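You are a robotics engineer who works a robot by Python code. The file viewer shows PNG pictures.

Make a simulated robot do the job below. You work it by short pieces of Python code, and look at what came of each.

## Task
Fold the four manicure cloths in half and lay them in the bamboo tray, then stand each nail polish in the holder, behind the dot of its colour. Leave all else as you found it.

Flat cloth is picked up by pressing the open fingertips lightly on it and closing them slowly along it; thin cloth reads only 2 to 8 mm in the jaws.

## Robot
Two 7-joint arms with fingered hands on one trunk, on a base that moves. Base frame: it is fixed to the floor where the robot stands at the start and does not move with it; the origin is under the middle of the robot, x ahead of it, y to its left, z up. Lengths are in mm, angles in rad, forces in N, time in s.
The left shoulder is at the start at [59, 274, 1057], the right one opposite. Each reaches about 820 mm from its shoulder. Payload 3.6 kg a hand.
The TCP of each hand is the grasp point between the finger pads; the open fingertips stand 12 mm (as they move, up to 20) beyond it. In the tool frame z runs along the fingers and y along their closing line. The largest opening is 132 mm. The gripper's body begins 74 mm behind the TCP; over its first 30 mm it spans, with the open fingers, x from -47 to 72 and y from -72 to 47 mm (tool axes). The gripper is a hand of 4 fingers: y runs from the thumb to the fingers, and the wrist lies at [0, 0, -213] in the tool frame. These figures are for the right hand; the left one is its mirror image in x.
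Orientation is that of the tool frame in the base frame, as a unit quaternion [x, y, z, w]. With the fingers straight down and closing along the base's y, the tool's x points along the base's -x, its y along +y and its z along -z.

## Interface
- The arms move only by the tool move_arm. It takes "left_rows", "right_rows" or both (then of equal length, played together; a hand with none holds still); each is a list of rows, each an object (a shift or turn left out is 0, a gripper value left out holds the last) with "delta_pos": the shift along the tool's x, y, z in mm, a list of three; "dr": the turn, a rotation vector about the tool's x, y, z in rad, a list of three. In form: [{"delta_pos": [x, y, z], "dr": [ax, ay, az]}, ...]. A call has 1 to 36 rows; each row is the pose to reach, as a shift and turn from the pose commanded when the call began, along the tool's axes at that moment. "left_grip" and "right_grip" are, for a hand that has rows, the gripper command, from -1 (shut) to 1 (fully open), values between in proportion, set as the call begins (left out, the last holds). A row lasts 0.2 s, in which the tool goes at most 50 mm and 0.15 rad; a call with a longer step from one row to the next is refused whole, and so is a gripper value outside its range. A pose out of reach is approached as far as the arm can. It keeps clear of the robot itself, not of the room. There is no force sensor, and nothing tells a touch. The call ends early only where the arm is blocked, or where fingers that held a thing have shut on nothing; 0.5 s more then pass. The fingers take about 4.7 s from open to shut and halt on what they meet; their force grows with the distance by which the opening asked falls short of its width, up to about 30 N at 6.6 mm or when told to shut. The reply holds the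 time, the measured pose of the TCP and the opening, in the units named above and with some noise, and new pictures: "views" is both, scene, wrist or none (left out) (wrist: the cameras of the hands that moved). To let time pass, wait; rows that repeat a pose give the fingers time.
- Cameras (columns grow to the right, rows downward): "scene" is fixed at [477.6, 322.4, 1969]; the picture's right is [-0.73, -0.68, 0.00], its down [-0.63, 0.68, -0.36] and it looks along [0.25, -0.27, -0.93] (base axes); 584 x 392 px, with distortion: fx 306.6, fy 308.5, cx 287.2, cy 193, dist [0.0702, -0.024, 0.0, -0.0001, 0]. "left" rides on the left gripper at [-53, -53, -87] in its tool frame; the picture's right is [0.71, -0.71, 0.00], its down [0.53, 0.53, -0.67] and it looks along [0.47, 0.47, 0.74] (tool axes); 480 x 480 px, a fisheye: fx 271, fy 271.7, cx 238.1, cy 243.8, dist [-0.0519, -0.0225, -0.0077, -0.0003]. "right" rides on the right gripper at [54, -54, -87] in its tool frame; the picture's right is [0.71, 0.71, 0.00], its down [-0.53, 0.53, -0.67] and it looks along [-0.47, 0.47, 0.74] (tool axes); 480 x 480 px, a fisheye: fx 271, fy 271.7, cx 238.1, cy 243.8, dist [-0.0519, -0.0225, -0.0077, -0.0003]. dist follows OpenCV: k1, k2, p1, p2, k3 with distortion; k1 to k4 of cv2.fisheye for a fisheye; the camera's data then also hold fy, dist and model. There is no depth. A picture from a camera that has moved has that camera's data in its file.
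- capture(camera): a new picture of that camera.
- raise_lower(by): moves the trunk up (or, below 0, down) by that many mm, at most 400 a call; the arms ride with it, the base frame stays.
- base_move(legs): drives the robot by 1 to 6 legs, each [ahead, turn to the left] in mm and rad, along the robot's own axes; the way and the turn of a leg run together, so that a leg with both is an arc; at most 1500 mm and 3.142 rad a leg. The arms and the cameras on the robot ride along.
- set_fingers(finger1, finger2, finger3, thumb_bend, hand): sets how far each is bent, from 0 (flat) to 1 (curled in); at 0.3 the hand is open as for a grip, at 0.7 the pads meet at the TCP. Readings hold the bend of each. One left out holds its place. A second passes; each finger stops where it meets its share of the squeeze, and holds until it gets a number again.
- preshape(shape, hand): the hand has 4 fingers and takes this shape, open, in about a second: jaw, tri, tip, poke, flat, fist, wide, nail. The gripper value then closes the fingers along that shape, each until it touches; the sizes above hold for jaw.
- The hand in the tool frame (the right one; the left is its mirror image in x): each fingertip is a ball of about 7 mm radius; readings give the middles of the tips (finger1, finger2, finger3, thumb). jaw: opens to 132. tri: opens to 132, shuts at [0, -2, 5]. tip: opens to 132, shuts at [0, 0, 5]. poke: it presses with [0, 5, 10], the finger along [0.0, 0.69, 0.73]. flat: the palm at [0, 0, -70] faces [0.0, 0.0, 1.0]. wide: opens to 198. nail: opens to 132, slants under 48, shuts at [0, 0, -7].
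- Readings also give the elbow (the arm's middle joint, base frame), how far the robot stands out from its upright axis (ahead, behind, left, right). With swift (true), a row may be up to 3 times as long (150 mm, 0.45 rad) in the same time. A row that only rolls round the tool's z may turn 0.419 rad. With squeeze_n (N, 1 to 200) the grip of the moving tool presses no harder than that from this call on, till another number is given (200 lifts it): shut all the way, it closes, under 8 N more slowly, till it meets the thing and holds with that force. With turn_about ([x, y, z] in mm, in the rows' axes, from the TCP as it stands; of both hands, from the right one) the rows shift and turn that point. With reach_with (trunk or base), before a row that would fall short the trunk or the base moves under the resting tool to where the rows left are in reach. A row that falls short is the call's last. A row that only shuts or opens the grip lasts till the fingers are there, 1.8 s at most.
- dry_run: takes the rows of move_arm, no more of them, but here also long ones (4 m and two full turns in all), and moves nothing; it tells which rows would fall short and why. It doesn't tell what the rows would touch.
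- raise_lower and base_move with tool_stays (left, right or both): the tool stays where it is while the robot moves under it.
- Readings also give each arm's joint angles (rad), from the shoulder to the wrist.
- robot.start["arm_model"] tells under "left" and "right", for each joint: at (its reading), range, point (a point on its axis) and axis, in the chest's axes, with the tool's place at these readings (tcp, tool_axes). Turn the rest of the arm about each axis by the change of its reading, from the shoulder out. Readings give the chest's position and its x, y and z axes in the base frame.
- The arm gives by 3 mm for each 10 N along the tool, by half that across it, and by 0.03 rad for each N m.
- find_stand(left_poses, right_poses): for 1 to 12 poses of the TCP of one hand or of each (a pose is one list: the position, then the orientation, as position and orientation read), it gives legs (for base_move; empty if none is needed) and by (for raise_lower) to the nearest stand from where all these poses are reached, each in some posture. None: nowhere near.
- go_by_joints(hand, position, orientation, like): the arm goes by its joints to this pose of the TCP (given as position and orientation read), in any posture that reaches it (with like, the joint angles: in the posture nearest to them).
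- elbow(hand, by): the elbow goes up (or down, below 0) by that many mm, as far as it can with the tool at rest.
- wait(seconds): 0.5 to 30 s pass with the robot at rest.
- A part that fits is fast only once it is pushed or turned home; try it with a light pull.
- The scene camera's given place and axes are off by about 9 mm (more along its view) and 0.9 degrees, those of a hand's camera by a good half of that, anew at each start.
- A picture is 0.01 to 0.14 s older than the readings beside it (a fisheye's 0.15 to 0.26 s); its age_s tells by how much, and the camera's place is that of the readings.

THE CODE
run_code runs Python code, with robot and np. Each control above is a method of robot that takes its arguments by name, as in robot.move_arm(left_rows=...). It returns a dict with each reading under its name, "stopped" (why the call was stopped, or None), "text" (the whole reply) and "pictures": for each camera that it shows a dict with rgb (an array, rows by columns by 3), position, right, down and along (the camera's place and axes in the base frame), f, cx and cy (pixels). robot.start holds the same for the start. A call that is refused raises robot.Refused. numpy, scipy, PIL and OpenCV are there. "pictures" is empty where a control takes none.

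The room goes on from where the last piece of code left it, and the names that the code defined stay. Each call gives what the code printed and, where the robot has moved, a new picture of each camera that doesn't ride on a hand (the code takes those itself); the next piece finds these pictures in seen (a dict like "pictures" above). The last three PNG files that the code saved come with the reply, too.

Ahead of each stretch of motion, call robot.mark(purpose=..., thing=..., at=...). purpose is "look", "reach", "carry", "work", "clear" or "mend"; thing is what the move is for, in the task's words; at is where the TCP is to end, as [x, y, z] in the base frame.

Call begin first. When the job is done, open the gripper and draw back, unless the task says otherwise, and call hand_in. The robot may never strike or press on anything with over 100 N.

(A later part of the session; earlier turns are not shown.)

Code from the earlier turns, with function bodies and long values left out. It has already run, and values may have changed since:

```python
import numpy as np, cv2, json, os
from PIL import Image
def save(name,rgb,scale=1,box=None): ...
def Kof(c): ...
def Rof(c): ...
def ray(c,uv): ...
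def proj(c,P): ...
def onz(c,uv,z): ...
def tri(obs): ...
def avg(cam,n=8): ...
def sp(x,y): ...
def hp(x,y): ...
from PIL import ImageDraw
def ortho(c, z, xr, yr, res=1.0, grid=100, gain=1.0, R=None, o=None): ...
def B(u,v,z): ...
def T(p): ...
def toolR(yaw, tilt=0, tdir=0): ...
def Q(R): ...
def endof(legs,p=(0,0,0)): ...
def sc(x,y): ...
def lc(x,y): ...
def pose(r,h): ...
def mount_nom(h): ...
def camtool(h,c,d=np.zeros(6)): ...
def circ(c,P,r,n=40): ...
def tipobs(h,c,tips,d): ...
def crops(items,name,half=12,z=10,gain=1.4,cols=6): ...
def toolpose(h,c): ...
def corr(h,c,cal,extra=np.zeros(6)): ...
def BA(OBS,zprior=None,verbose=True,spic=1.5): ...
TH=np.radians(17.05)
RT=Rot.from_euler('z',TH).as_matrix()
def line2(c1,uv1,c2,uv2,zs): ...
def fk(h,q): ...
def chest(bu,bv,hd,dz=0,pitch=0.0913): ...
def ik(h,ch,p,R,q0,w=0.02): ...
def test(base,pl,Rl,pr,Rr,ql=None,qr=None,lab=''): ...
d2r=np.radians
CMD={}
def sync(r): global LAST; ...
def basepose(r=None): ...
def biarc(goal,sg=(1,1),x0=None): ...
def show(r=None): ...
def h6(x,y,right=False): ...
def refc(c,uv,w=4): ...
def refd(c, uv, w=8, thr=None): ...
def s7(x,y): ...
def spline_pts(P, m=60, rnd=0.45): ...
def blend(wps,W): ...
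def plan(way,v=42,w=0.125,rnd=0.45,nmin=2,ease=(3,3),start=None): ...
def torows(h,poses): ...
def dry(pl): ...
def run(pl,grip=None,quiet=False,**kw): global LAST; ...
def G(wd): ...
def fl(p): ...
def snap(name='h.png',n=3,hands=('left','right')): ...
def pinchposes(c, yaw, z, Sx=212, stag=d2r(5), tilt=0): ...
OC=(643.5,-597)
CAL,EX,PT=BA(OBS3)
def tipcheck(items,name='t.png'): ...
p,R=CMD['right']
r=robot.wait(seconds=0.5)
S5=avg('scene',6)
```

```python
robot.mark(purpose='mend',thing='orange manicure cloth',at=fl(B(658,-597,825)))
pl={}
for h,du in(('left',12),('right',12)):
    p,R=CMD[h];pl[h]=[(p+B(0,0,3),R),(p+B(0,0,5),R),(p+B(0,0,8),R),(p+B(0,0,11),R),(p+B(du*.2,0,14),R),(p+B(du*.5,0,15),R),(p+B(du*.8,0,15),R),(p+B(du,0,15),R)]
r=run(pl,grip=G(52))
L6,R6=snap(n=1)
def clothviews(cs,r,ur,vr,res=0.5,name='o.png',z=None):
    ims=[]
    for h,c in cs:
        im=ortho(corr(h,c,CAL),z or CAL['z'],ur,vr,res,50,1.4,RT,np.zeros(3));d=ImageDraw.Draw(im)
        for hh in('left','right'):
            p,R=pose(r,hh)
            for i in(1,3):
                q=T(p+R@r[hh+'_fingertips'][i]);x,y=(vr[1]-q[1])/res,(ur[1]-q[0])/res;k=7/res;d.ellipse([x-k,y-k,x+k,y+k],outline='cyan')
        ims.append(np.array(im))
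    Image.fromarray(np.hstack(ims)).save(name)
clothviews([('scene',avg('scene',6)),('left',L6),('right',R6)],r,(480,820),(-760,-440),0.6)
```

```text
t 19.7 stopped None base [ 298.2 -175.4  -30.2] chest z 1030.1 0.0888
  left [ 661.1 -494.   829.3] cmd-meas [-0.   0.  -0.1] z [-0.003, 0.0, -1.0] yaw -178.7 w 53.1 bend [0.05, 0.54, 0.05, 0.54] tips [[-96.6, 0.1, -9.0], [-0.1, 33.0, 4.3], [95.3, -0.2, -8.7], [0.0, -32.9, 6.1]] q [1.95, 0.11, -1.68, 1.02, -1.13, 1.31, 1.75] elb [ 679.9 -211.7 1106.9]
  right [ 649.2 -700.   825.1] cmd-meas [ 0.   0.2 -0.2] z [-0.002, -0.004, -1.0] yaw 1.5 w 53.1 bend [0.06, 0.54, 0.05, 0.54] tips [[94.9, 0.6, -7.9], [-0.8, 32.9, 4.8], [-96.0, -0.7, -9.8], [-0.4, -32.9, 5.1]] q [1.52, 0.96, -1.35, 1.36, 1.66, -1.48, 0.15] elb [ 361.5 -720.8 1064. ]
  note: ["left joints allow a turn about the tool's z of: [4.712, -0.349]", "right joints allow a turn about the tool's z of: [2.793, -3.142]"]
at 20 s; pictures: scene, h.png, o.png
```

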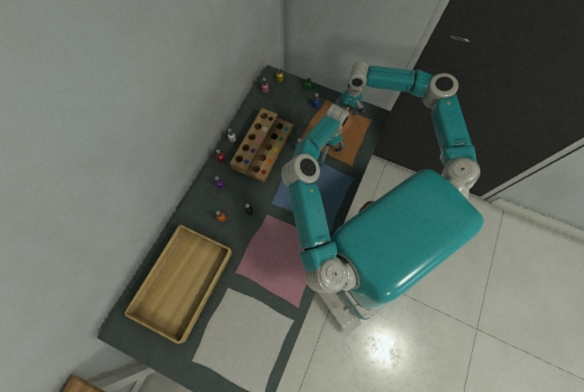

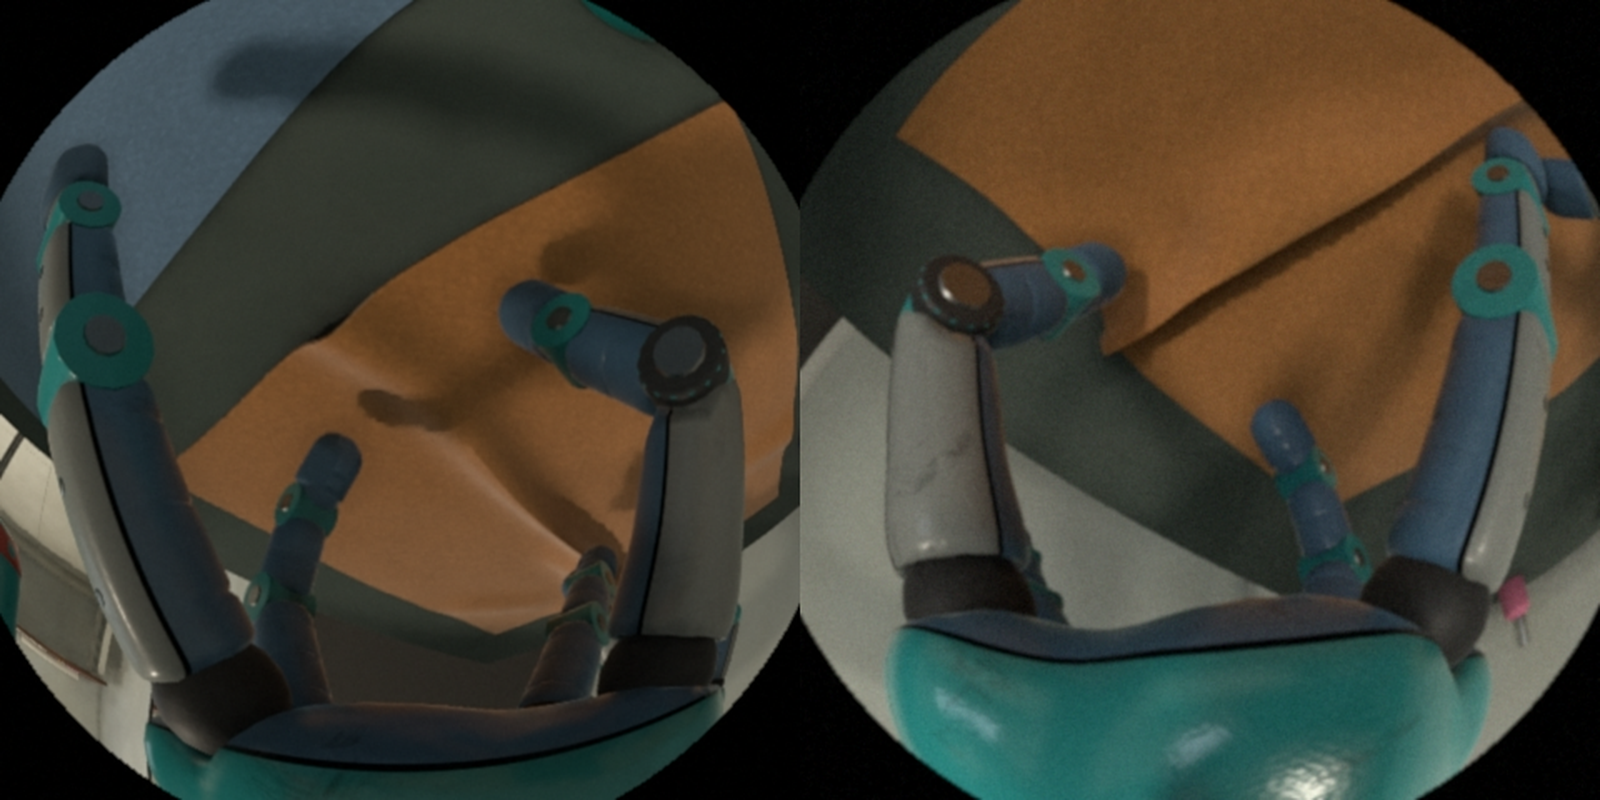

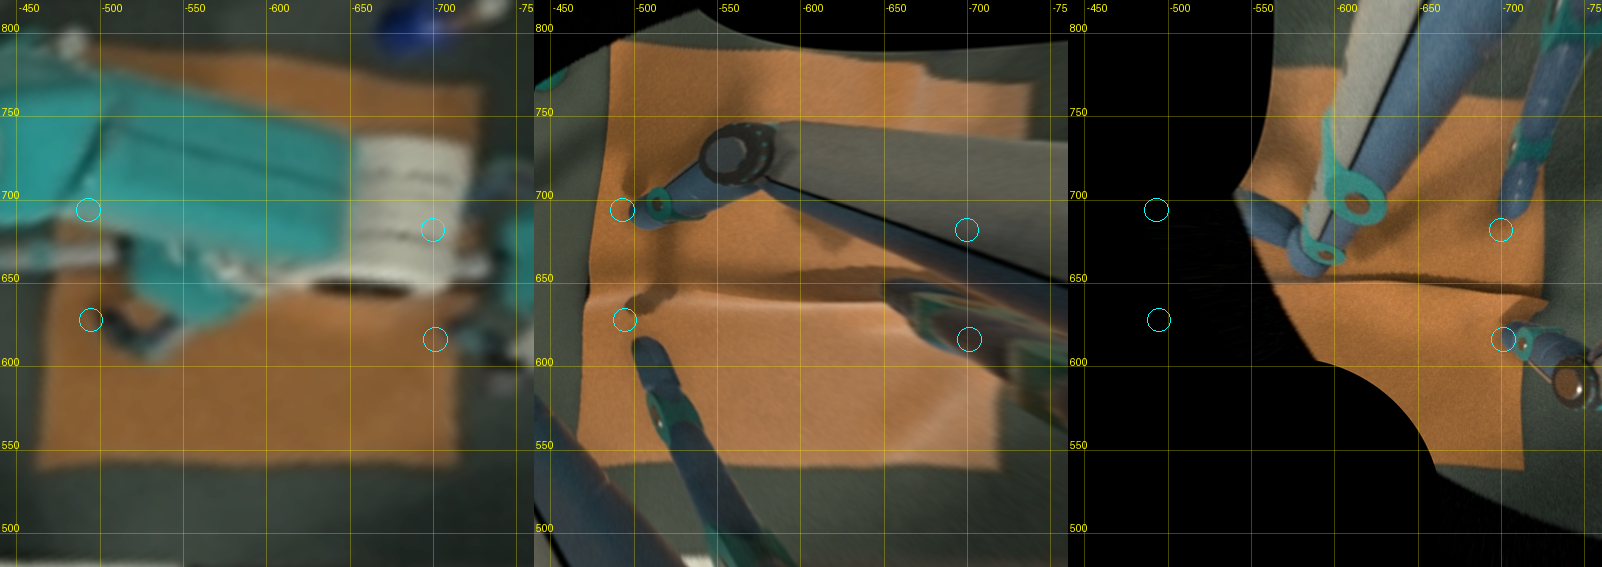

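```python
tg={'left':(B(664.5,-494,816.9),CMD['left'][1]),'right':(B(651,-699,812.1),CMD['right'][1])}
r=run(plan({h:[tg[h]] for h in tg},v=6,ease=(1,3)))
```

```text
t 21.0 stopped None base [ 298.2 -175.4  -30.2] chest z 1030.1 0.0887
  left [ 664.5 -494.2  817.3] cmd-meas [-0.   0.2 -0.4] z [-0.003, 0.0, -1.0] yaw -178.8 w 53.1 bend [0.05, 0.54, 0.05, 0.54] tips [[-96.6, 0.1, -9.0], [-0.1, 33.0, 4.3], [95.3, -0.2, -8.7], [0.0, -32.9, 6.1]] q [1.93, 0.1, -1.69, 1.0, -1.14, 1.29, 1.74] elb [ 680.8 -211.9 1098.9]
  right [ 650.9 -699.   812.4] cmd-meas [ 0.1 -0.  -0.3] z [-0.003, -0.002, -1.0] yaw 1.5 w 53.1 bend [0.06, 0.54, 0.05, 0.54] tips [[94.9, 0.6, -7.9], [-0.8, 32.9, 4.8], [-96.0, -0.7, -9.8], [-0.4, -32.9, 5.1]] q [1.5, 0.95, -1.36, 1.35, 1.64, -1.46, 0.15] elb [ 362.7 -720.2 1056.7]
  note: ["left joints allow a turn about the tool's z of: [4.712, -0.349]", "right joints allow a turn about the tool's z of: [2.793, -3.142]"]
at 21 s; pictures: scene
```

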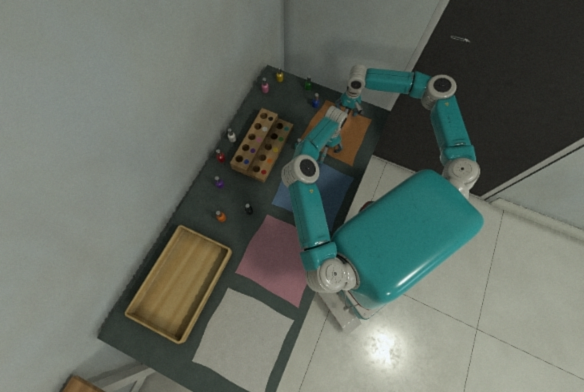

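```python
robot.mark(purpose='work',thing='orange manicure cloth',at=fl(B(658,-597,814)))
r=run({h:[CMD[h]] for h in CMD},grip=G(28))
L6,R6=snap(n=1)
clothviews([('scene',avg('scene',6)),('left',L6),('right',R6)],r,(480,820),(-760,-440),0.6)
```

```text
t 22.3 stopped None base [ 298.2 -175.4  -30.2] chest z 1030.1 0.0888
  left [ 664.7 -494.   817.2] cmd-meas [-0.2 -0.  -0.3] z [-0.004, -0.001, -1.0] yaw -178.7 w 12.2 bend [0.18, 0.74, 0.18, 0.67] tips [[-83.4, -0.2, 0.0], [-0.1, 3.1, -3.0], [84.1, -0.3, -0.7], [0.2, -9.2, 2.5]] q [1.93, 0.1, -1.69, 1.0, -1.14, 1.29, 1.74] elb [ 680.8 -211.9 1098.9]
  right [ 651.2 -698.5  812.3] cmd-meas [-0.2 -0.5 -0.2] z [-0.002, -0.004, -1.0] yaw 1.5 w 25.6 bend [0.07, 0.62, 0.07, 0.62] tips [[94.0, -0.2, -8.9], [0.5, 19.5, 4.5], [-94.1, -0.1, -6.7], [0.7, -20.2, 4.9]] q [1.5, 0.95, -1.36, 1.35, 1.64, -1.46, 0.15] elb [ 362.7 -720.2 1056.7]
  note: ["left joints allow a turn about the tool's z of: [4.712, -0.349]", "right joints allow a turn about the tool's z of: [2.793, -3.142]"]
at 23 s; pictures: scene, h.png, o.png
```

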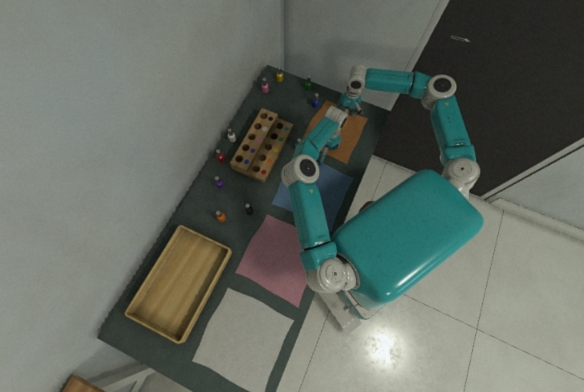

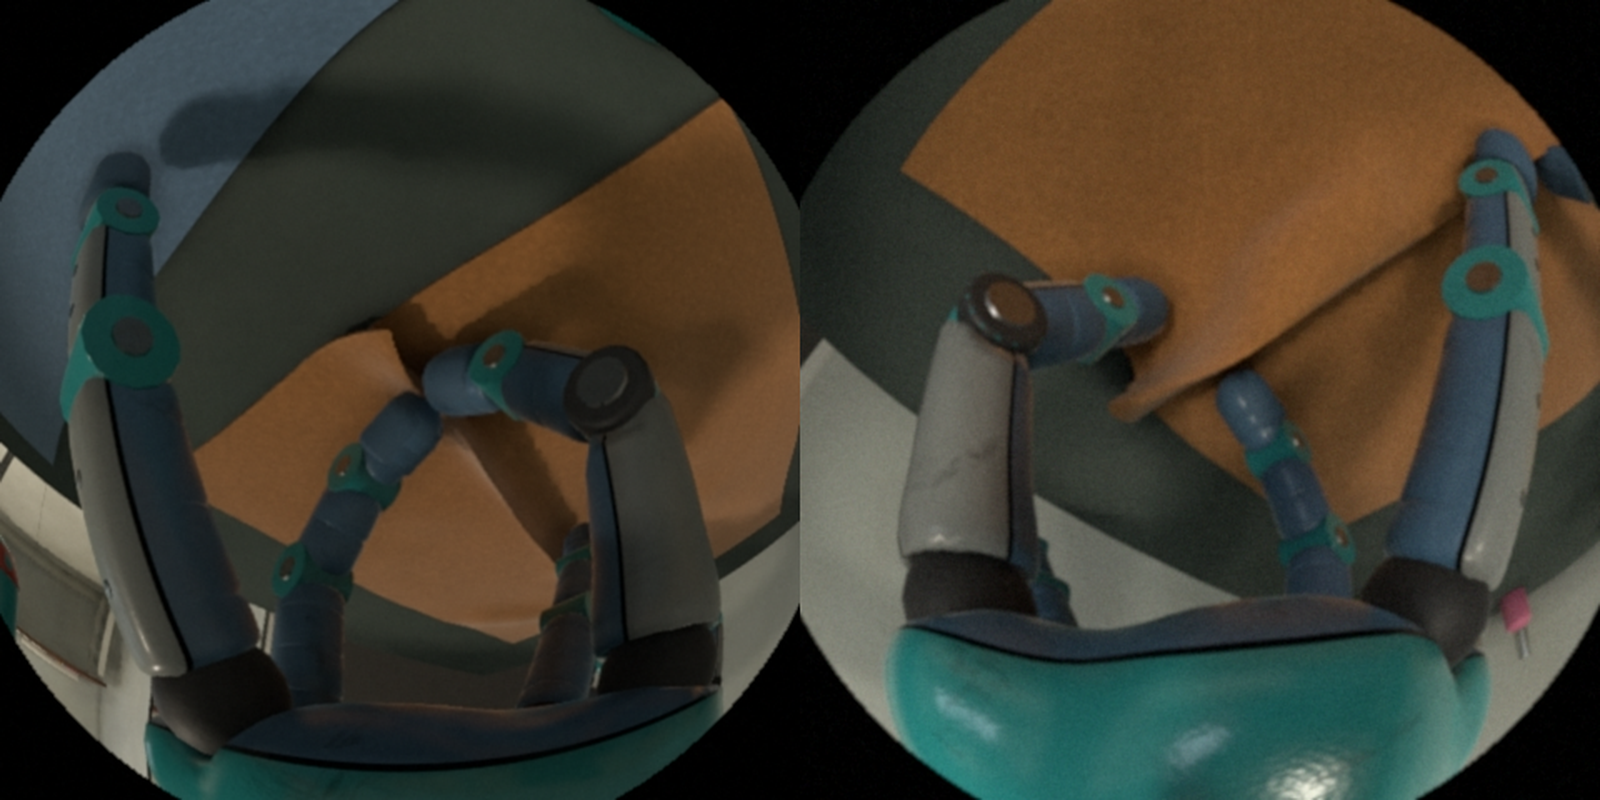

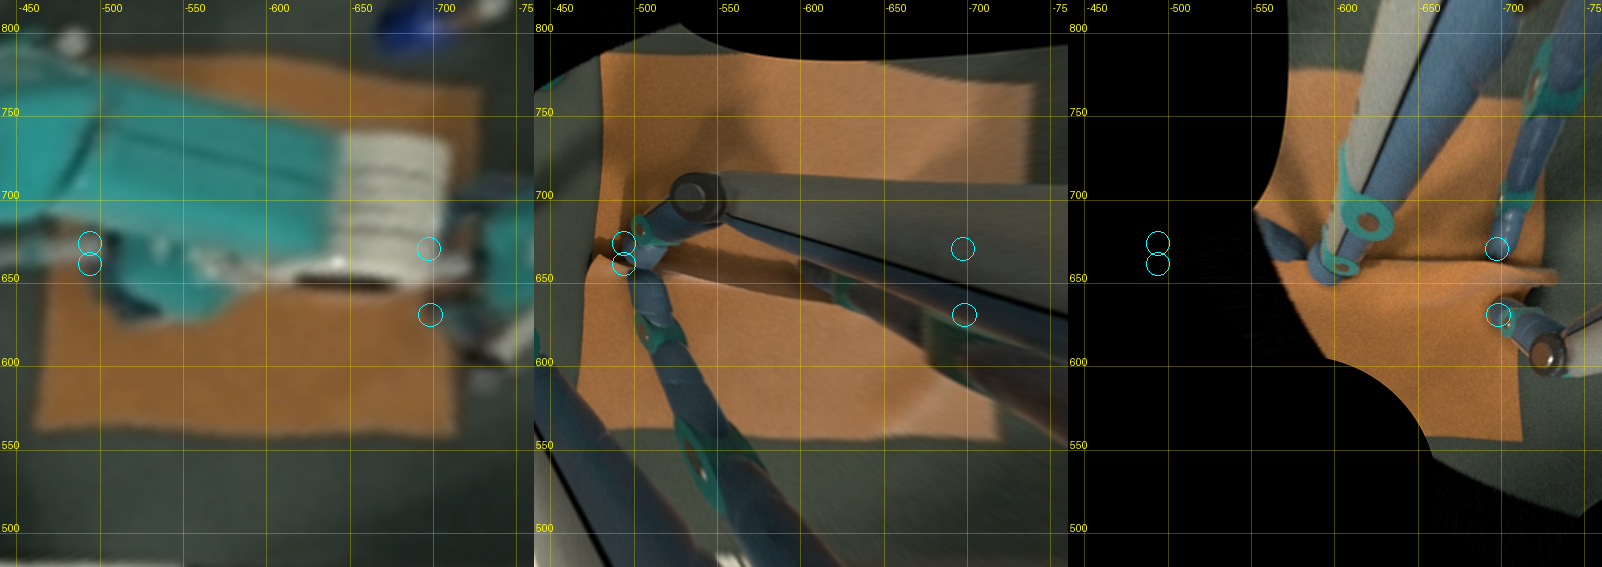

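```python
robot.mark(purpose='mend',thing='orange manicure cloth',at=fl(B(668,-597,815)))
ZC={'left':805.2,'right':800.2}   # told height of a fingertip's underside at touch
def tipped(h,u,v,yaw,tilt,opening,gap):
    # pose with the lower fingertip 'gap' over the touch level; tilt>0: near finger lower
    R=toolR(TH+yaw+(np.pi if h=='left' else 0),tilt,TH+yaw)
    low=min((R@[0,s*(opening/2+7),5])[2] for s in(1,-1))-7
    return B(u,v,ZC[h]+gap-low),R
yw=d2r(1.5)
U={'left':664.5,'right':651};V={'left':-494,'right':-699}
pl={h:[tipped(h,U[h]+du,V[h],yw,d2r(t),o,g) for du,t,o,g in[(2,-.5,32,3),(5,-1.5,38,4),(8,-2.5,44,4),(11,-3,48,3),(11,-3,48,1),(11,-3,48,-0.3)]] for h in U}
r=run(pl,grip=G(48),squeeze_n=5)
L6,R6=snap(n=1)
clothviews([('scene',avg('scene',6)),('left',L6),('right',R6)],r,(480,820),(-760,-440),0.6)
```

```text
t 24.2 stopped None base [ 298.2 -175.4  -30.2] chest z 1030.1 0.0888
  left [ 675.5 -493.8  819. ] cmd-meas [-0.  -0.2 -0.5] z [-0.054, -0.001, -0.999] yaw -178.6 w 47.4 bend [0.05, 0.56, 0.05, 0.56] tips [[-96.1, -0.2, -9.1], [0.3, 29.9, 5.2], [95.7, 0.8, -8.4], [-0.7, -30.9, 5.3]] q [1.9, 0.11, -1.66, 0.95, -1.12, 1.32, 1.67] elb [ 685.8 -209.2 1092.1]
  right [ 662.3 -698.9  813.8] cmd-meas [-0.3 -0.1 -0.3] z [-0.046, 0.001, -0.999] yaw 1.4 w 49.3 bend [0.05, 0.56, 0.07, 0.55] tips [[96.5, -0.1, -9.3], [0.0, 31.1, 5.1], [-94.3, 0.0, -7.7], [-0.5, -31.3, 4.7]] q [1.52, 0.87, -1.36, 1.23, 1.66, -1.52, 0.11] elb [ 383.1 -708.5 1055.1]
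  note: ["left joints allow a turn about the tool's z of: [4.712, -1.047]", "right joints allow a turn about the tool's z of: [2.793, -2.967]"]
at 24 s; pictures: scene, h.png, o.png
```

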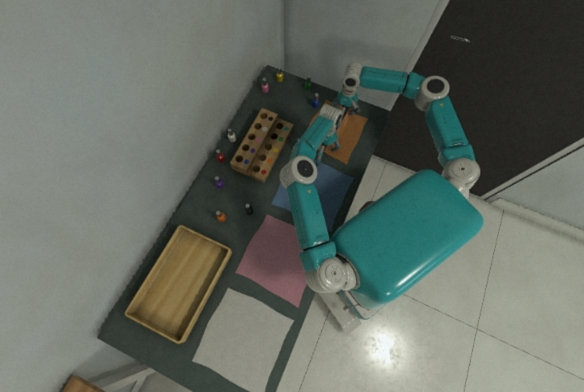

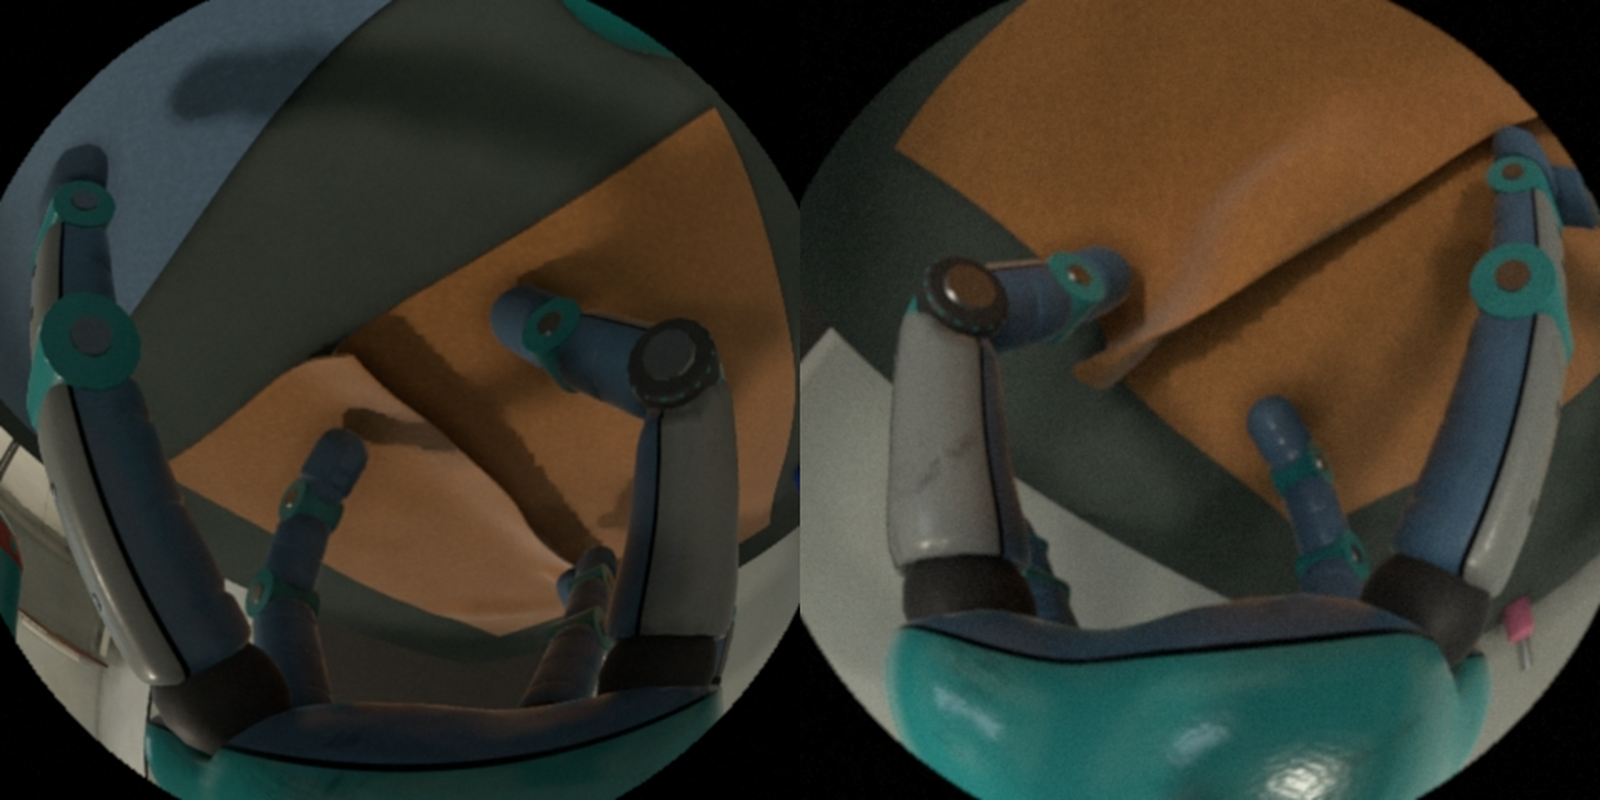

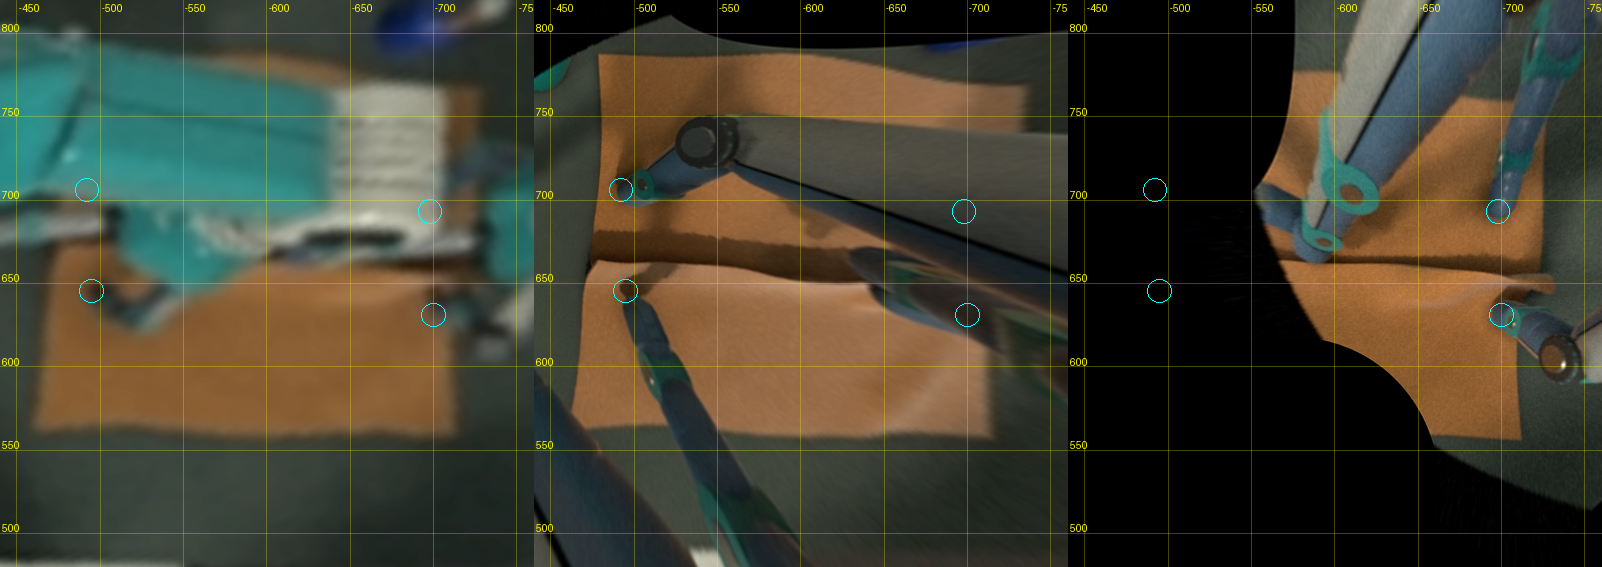

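```python
robot.mark(purpose='work',thing='orange manicure cloth',at=fl(B(654,-597,815)))
U={'left':675.5,'right':662}
pl={h:[tipped(h,U[h]-(48-o)/2,V[h],yw,d2r(-3),o,-0.2) for o in np.linspace(48,20,6)[1:]] for h in U}
r=run(pl,grip=G(20),squeeze_n=5)
L6,R6=snap(n=1)
clothviews([('scene',avg('scene',6)),('left',L6),('right',R6)],r,(480,820),(-760,-440),0.6)
```

```text
t 25.7 stopped None base [ 298.2 -175.4  -30.2] chest z 1030.1 0.0889
  left [ 661.4 -494.4  817.4] cmd-meas [0.1 0.4 0.5] z [-0.054, -0.001, -0.999] yaw -178.7 w 18.9 bend [0.18, 0.7, 0.18, 0.65] tips [[-84.1, 0.0, 0.0], [0.1, 9.5, 1.9], [84.5, 0.5, 0.4], [0.1, -11.4, 3.2]] q [1.91, 0.11, -1.66, 0.98, -1.12, 1.3, 1.72] elb [ 683.4 -210.6 1095.1]
  right [ 648.1 -698.9  813.1] cmd-meas [-0.1 -0.1 -0.2] z [-0.046, 0.001, -0.999] yaw 1.4 w 21.1 bend [0.07, 0.66, 0.07, 0.63] tips [[94.3, 0.6, -7.0], [-0.5, 13.3, 4.8], [-94.6, -0.9, -6.7], [0.7, -16.2, 4.0]] q [1.5, 0.92, -1.36, 1.31, 1.66, -1.51, 0.14] elb [ 369.1 -716.7 1056. ]
  note: ["left joints allow a turn about the tool's z of: [4.712, -0.873]", "right joints allow a turn about the tool's z of: [2.793, -3.142]"]
at 26 s; pictures: scene, h.png, o.png
```

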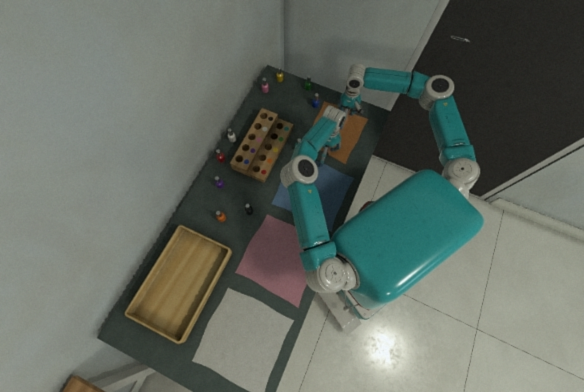

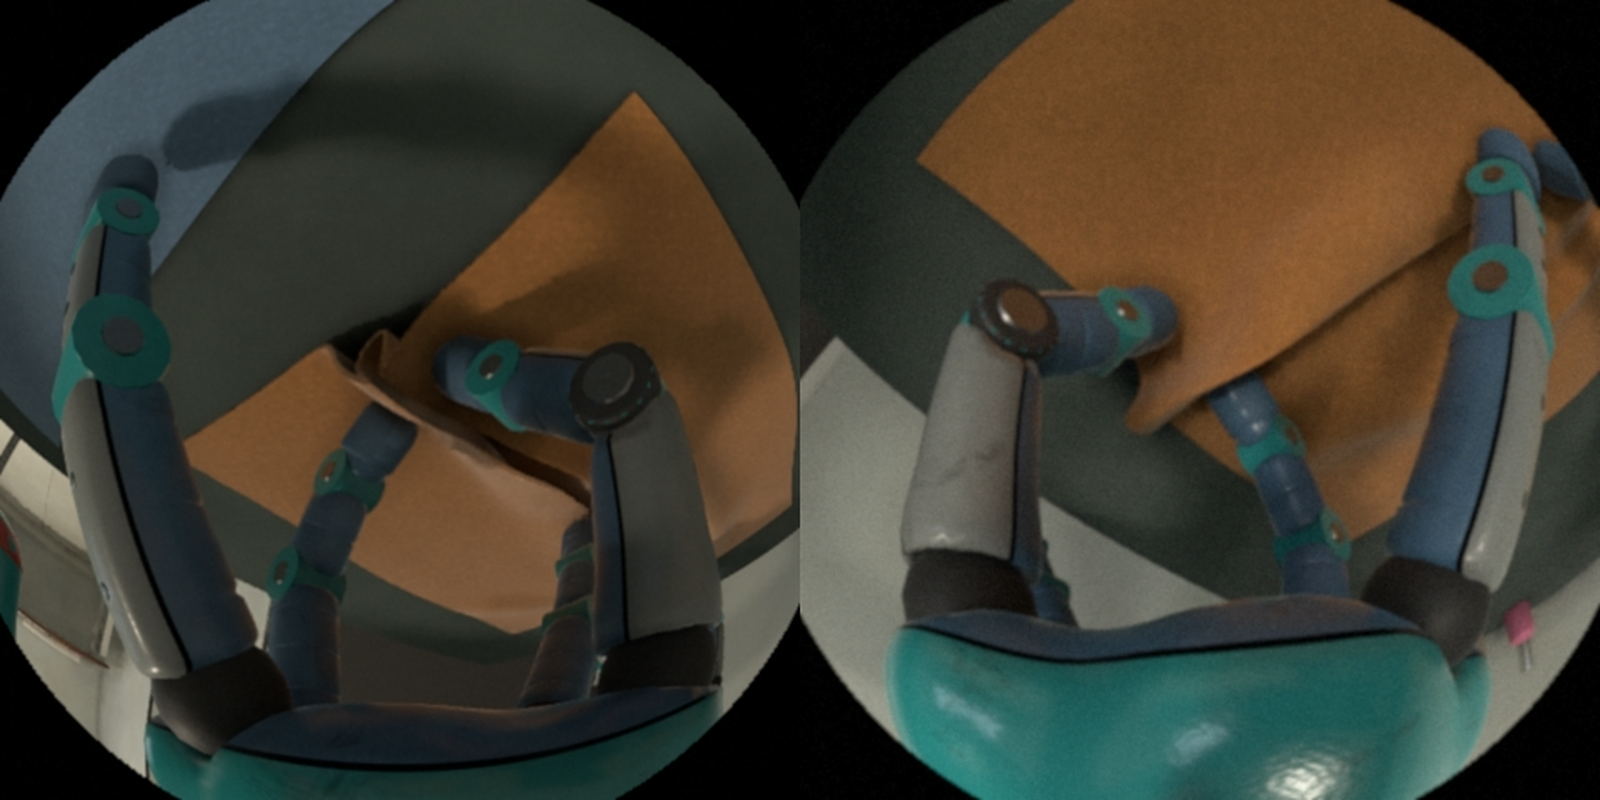

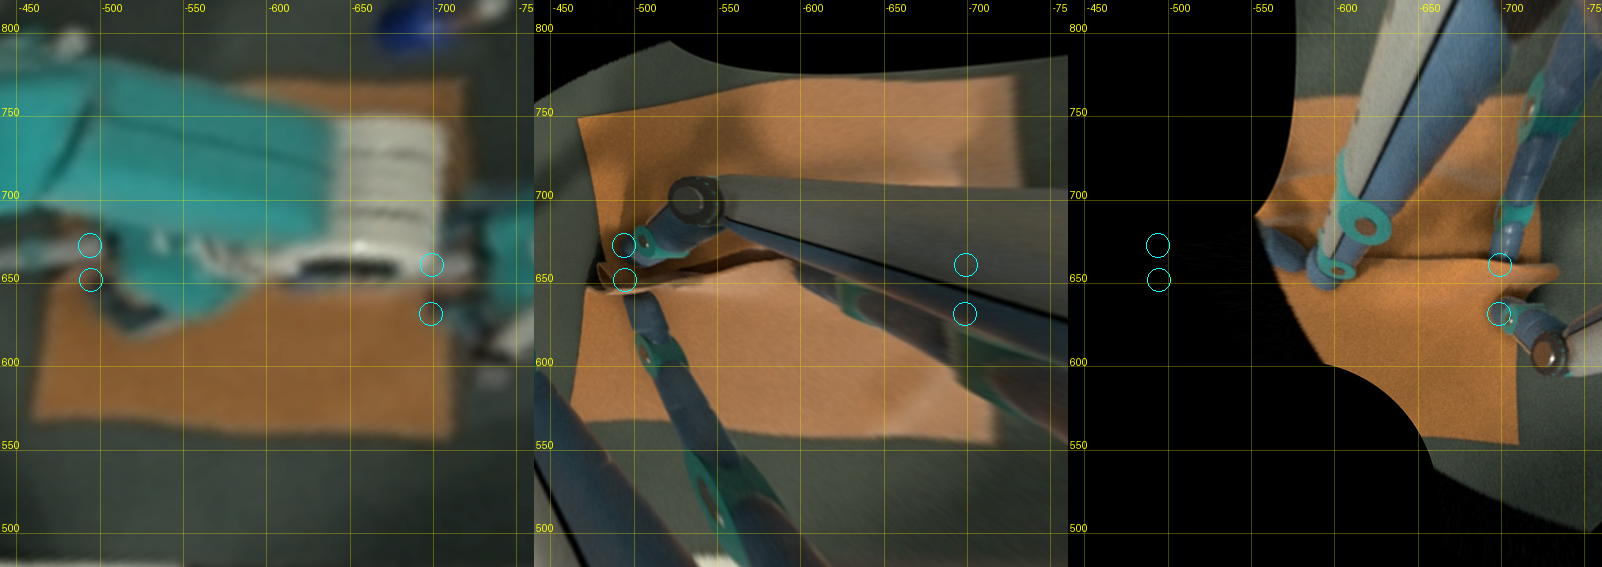

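```python
robot.mark(purpose='mend',thing='orange manicure cloth',at=fl(B(659,-699,813)))
h='right'
pl={h:[tipped(h,u,V[h],yw,d2r(-3),o,g) for u,o,g in[(650,26,2),(653,32,3),(657,38,2.5),(659,40,1),(659,40,-1.0)]]}
r=run(pl,grip=G(40),squeeze_n=5)
```

```text
t 27.8 stopped None base [ 298.2 -175.4  -30.2] chest z 1030.1 0.0887
  left [ 661.6 -493.9  818.1] cmd-meas [-0.1 -0.1 -0.2] z [-0.054, -0.001, -0.999] yaw -178.6 w 20.2 bend [0.06, 0.64, 0.08, 0.64] tips [[-95.8, -0.2, -8.4], [-0.8, 15.8, 5.0], [93.4, -0.2, -5.8], [0.7, -17.2, 5.3]] q [1.91, 0.11, -1.66, 0.99, -1.12, 1.3, 1.72] elb [ 683.4 -210.6 1095.1]
  right [ 659.  -698.7  813. ] cmd-meas [ 0.  -0.3 -0.4] z [-0.046, 0.001, -0.999] yaw 1.4 w 41.0 bend [0.07, 0.59, 0.07, 0.58] tips [[94.4, 0.9, -7.4], [0.1, 26.0, 4.2], [-94.6, -0.9, -6.7], [-0.5, -25.4, 5.2]] q [1.51, 0.88, -1.35, 1.25, 1.65, -1.52, 0.12] elb [ 379.6 -710.5 1054.2]
  note: ["right joints allow a turn about the tool's z of: [2.793, -2.967]"]
at 28 s; pictures: scene
```

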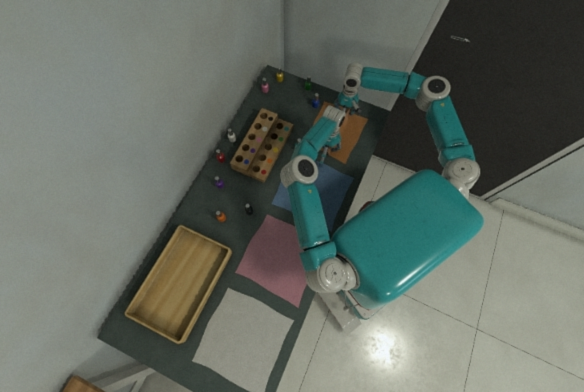

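```python
robot.mark(purpose='work',thing='orange manicure cloth',at=fl(B(645,-699,812)))
pl={h:[tipped(h,659-(40-o)/2,V[h],yw,d2r(-3),o,-1.7) for o in np.linspace(40,14,6)[1:]]}
r=run(pl,grip=G(14),squeeze_n=5)
L6,R6=snap(n=1)
clothviews([('scene',avg('scene',6)),('left',L6),('right',R6)],r,(480,820),(-760,-440),0.6)
```

```text
t 29.3 stopped None base [ 298.2 -175.4  -30.2] chest z 1030.1 0.0888
  left [ 661.7 -493.9  818.1] cmd-meas [-0.2 -0.1 -0.2] z [-0.054, -0.001, -0.999] yaw -178.6 w 20.5 bend [0.06, 0.64, 0.08, 0.63] tips [[-95.8, -0.2, -8.4], [-0.8, 15.8, 5.0], [94.2, 0.0, -6.5], [0.7, -17.2, 5.3]] q [1.91, 0.11, -1.66, 0.99, -1.12, 1.3, 1.72] elb [ 683.4 -210.6 1095.1]
  right [ 646.1 -698.9  811.5] cmd-meas [-0.1 -0.1 -0.3] z [-0.05, -0.003, -0.999] yaw 1.4 w 13.8 bend [0.18, 0.71, 0.21, 0.66] tips [[83.2, 0.6, 0.4], [0.1, 7.7, 1.7], [-81.7, 0.5, 1.7], [-0.1, -10.1, 2.8]] q [1.5, 0.92, -1.35, 1.32, 1.65, -1.51, 0.14] elb [ 369.2 -716.4 1055. ]
  note: ["right joints allow a turn about the tool's z of: [2.793, -3.142]"]
at 29 s; pictures: scene, h.png, o.png
```

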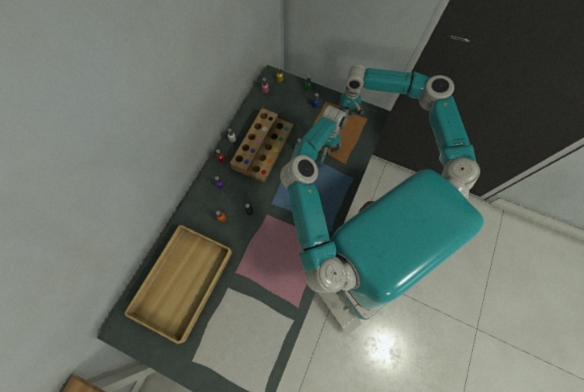

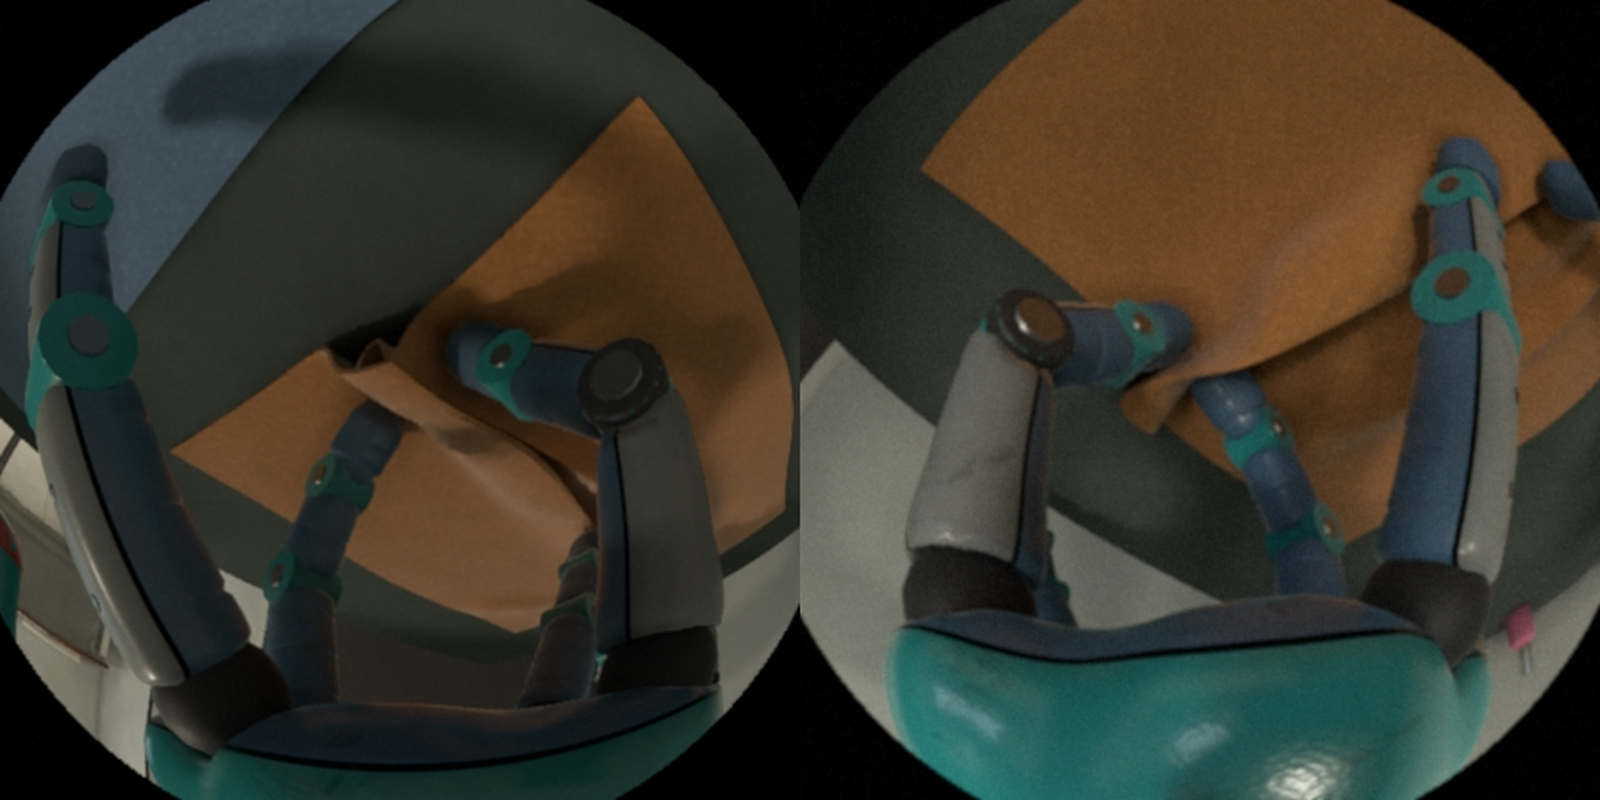

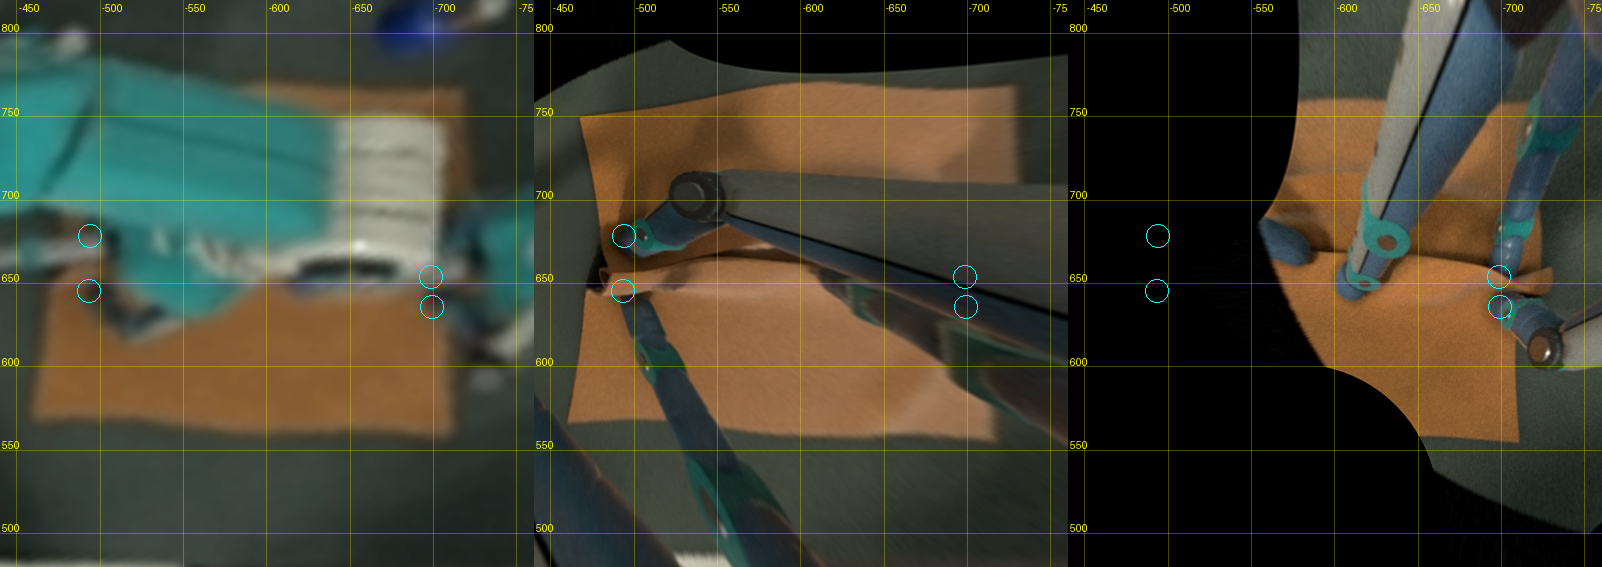

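```python
robot.mark(purpose='mend',thing='orange manicure cloth',at=fl(B(641,-699,813)))
h='right'
seq=[(648,20,1.5,-3),(651,26,3,-3.3),(654,32,3.5,-3.6),(658,38,3.5,-4),(662,44,3,-4),(663,44,1,-4),(663,44,-1.9,-4),(661,44,-1.9,-4),(656,44,-1.9,-4),(651,44,-1.9,-4),(645,44,-1.9,-4),(641,44,-1.9,-4)]
pl={h:[tipped(h,u,V[h],yw,d2r(t),o,g) for u,o,g,t in seq]}
r=run(pl,grip=G(44),squeeze_n=5)
L6,R6=snap(n=1)
clothviews([('scene',avg('scene',6)),('left',L6),('right',R6)],r,(480,820),(-760,-440),0.6)
```

```text
t 32.2 stopped None base [ 298.2 -175.4  -30.2] chest z 1030.0 0.0888
  left [ 661.6 -493.8  818.1] cmd-meas [-0.1 -0.2 -0.2] z [-0.054, -0.001, -0.999] yaw -178.6 w 20.5 bend [0.06, 0.64, 0.09, 0.63] tips [[-95.8, -0.2, -8.4], [-0.8, 15.8, 5.0], [93.0, -0.2, -6.2], [0.7, -17.2, 5.3]] q [1.91, 0.11, -1.66, 0.99, -1.12, 1.3, 1.72] elb [ 683.4 -210.6 1095.1]
  right [ 642.7 -698.9  814.3] cmd-meas [-1.7 -0.1 -2. ] z [-0.06, -0.0, -0.998] yaw 1.6 w 42.9 bend [0.05, 0.56, 0.05, 0.57] tips [[96.1, 0.4, -9.1], [0.9, 29.3, 5.6], [-96.6, 0.2, -8.8], [-0.2, -28.7, 6.1]] q [1.51, 0.94, -1.37, 1.32, 1.67, -1.52, 0.14] elb [ 366.7 -716.9 1058.9]
  note: ["right joints allow a turn about the tool's z of: [2.793, -3.142]"]
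at 33 s; pictures: scene, h.png, o.png
```

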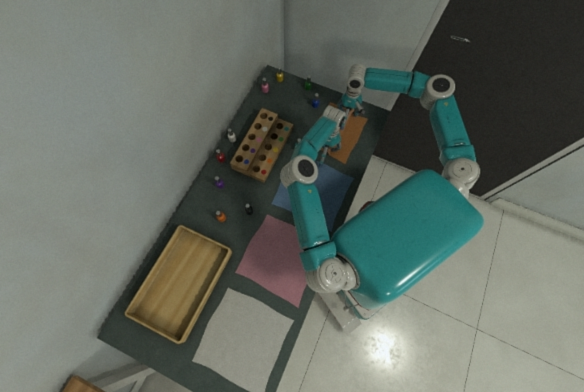

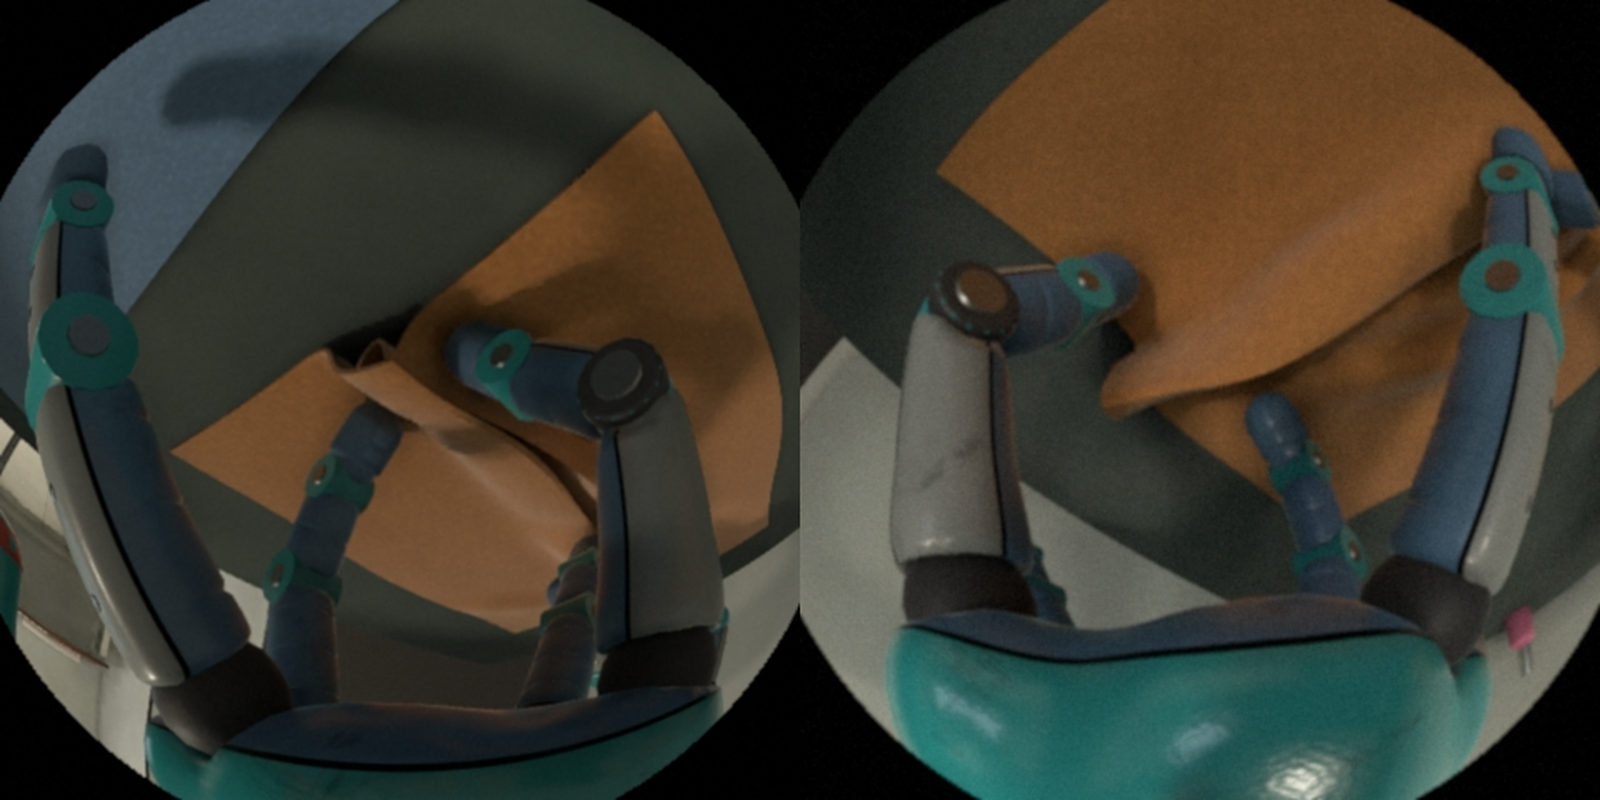

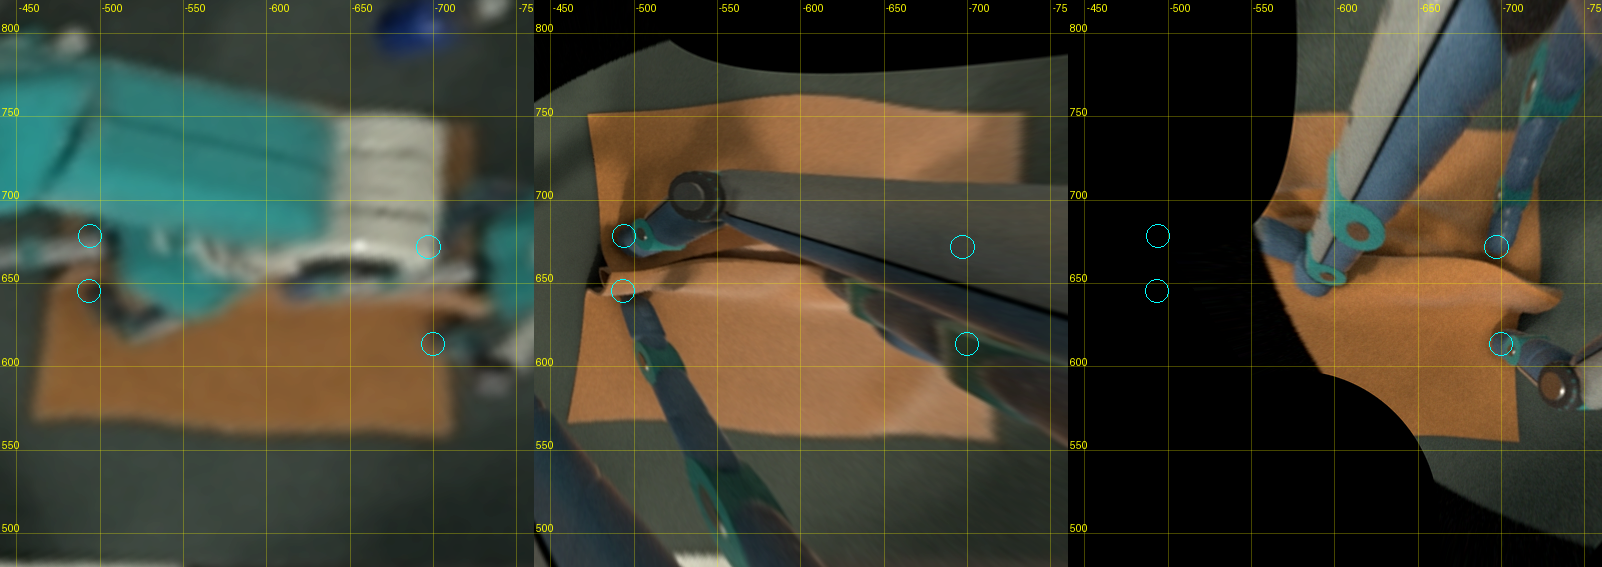

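```python
robot.mark(purpose='work',thing='orange manicure cloth',at=fl(B(652,-597,818)))
pl={'right':[tipped('right',u,V['right'],yw,d2r(t),o,g) for u,o,g,t in[(643,44,3,-3),(645,40,3,-1.5)]+[(645,30,2.5,0)]*7],
    'left':[tipped('left',u,V['left'],yw,d2r(t),o,g) for u,o,g,t in[(661,20,2.5,-2),(660,15,2.5,-1)]+[(660,10,2,0)]*7]}
r=run(pl,grip=-1,squeeze_n=15)
L6,R6=snap(n=1)
```

```text
t 35.3 stopped None base [ 298.2 -175.4  -30.2] chest z 1030.1 0.0884
  left [ 659.9 -494.4  821.6] cmd-meas [ 0.1  0.4 -2.4] z [-0.003, -0.002, -1.0] yaw -178.5 w 0.0 bend [0.21, 0.66, 0.17, 0.7] tips [[-81.2, 0.7, 2.1], [-0.2, 3.6, 9.3], [84.5, -0.2, -0.1], [0.0, -9.1, 7.6]] q [1.94, 0.1, -1.68, 1.02, -1.14, 1.3, 1.76] elb [ 679.3 -212.6 1102. ]
  right [ 645.6 -698.4  816.6] cmd-meas [-0.6 -0.6 -1.9] z [0.005, -0.004, -1.0] yaw 1.6 w 0.0 bend [0.05, 0.67, 0.05, 0.7] tips [[96.1, 0.4, -9.1], [-0.3, 7.0, 10.6], [-96.6, 0.2, -8.8], [0.6, -5.1, 8.0]] q [1.5, 0.97, -1.35, 1.38, 1.64, -1.46, 0.16] elb [ 357.9 -722.7 1059.1]
  note: ["left joints allow a turn about the tool's z of: [4.712, -0.349]", "right joints allow a turn about the tool's z of: [2.793, -3.142]"]
at 35 s; pictures: scene, h.png
```

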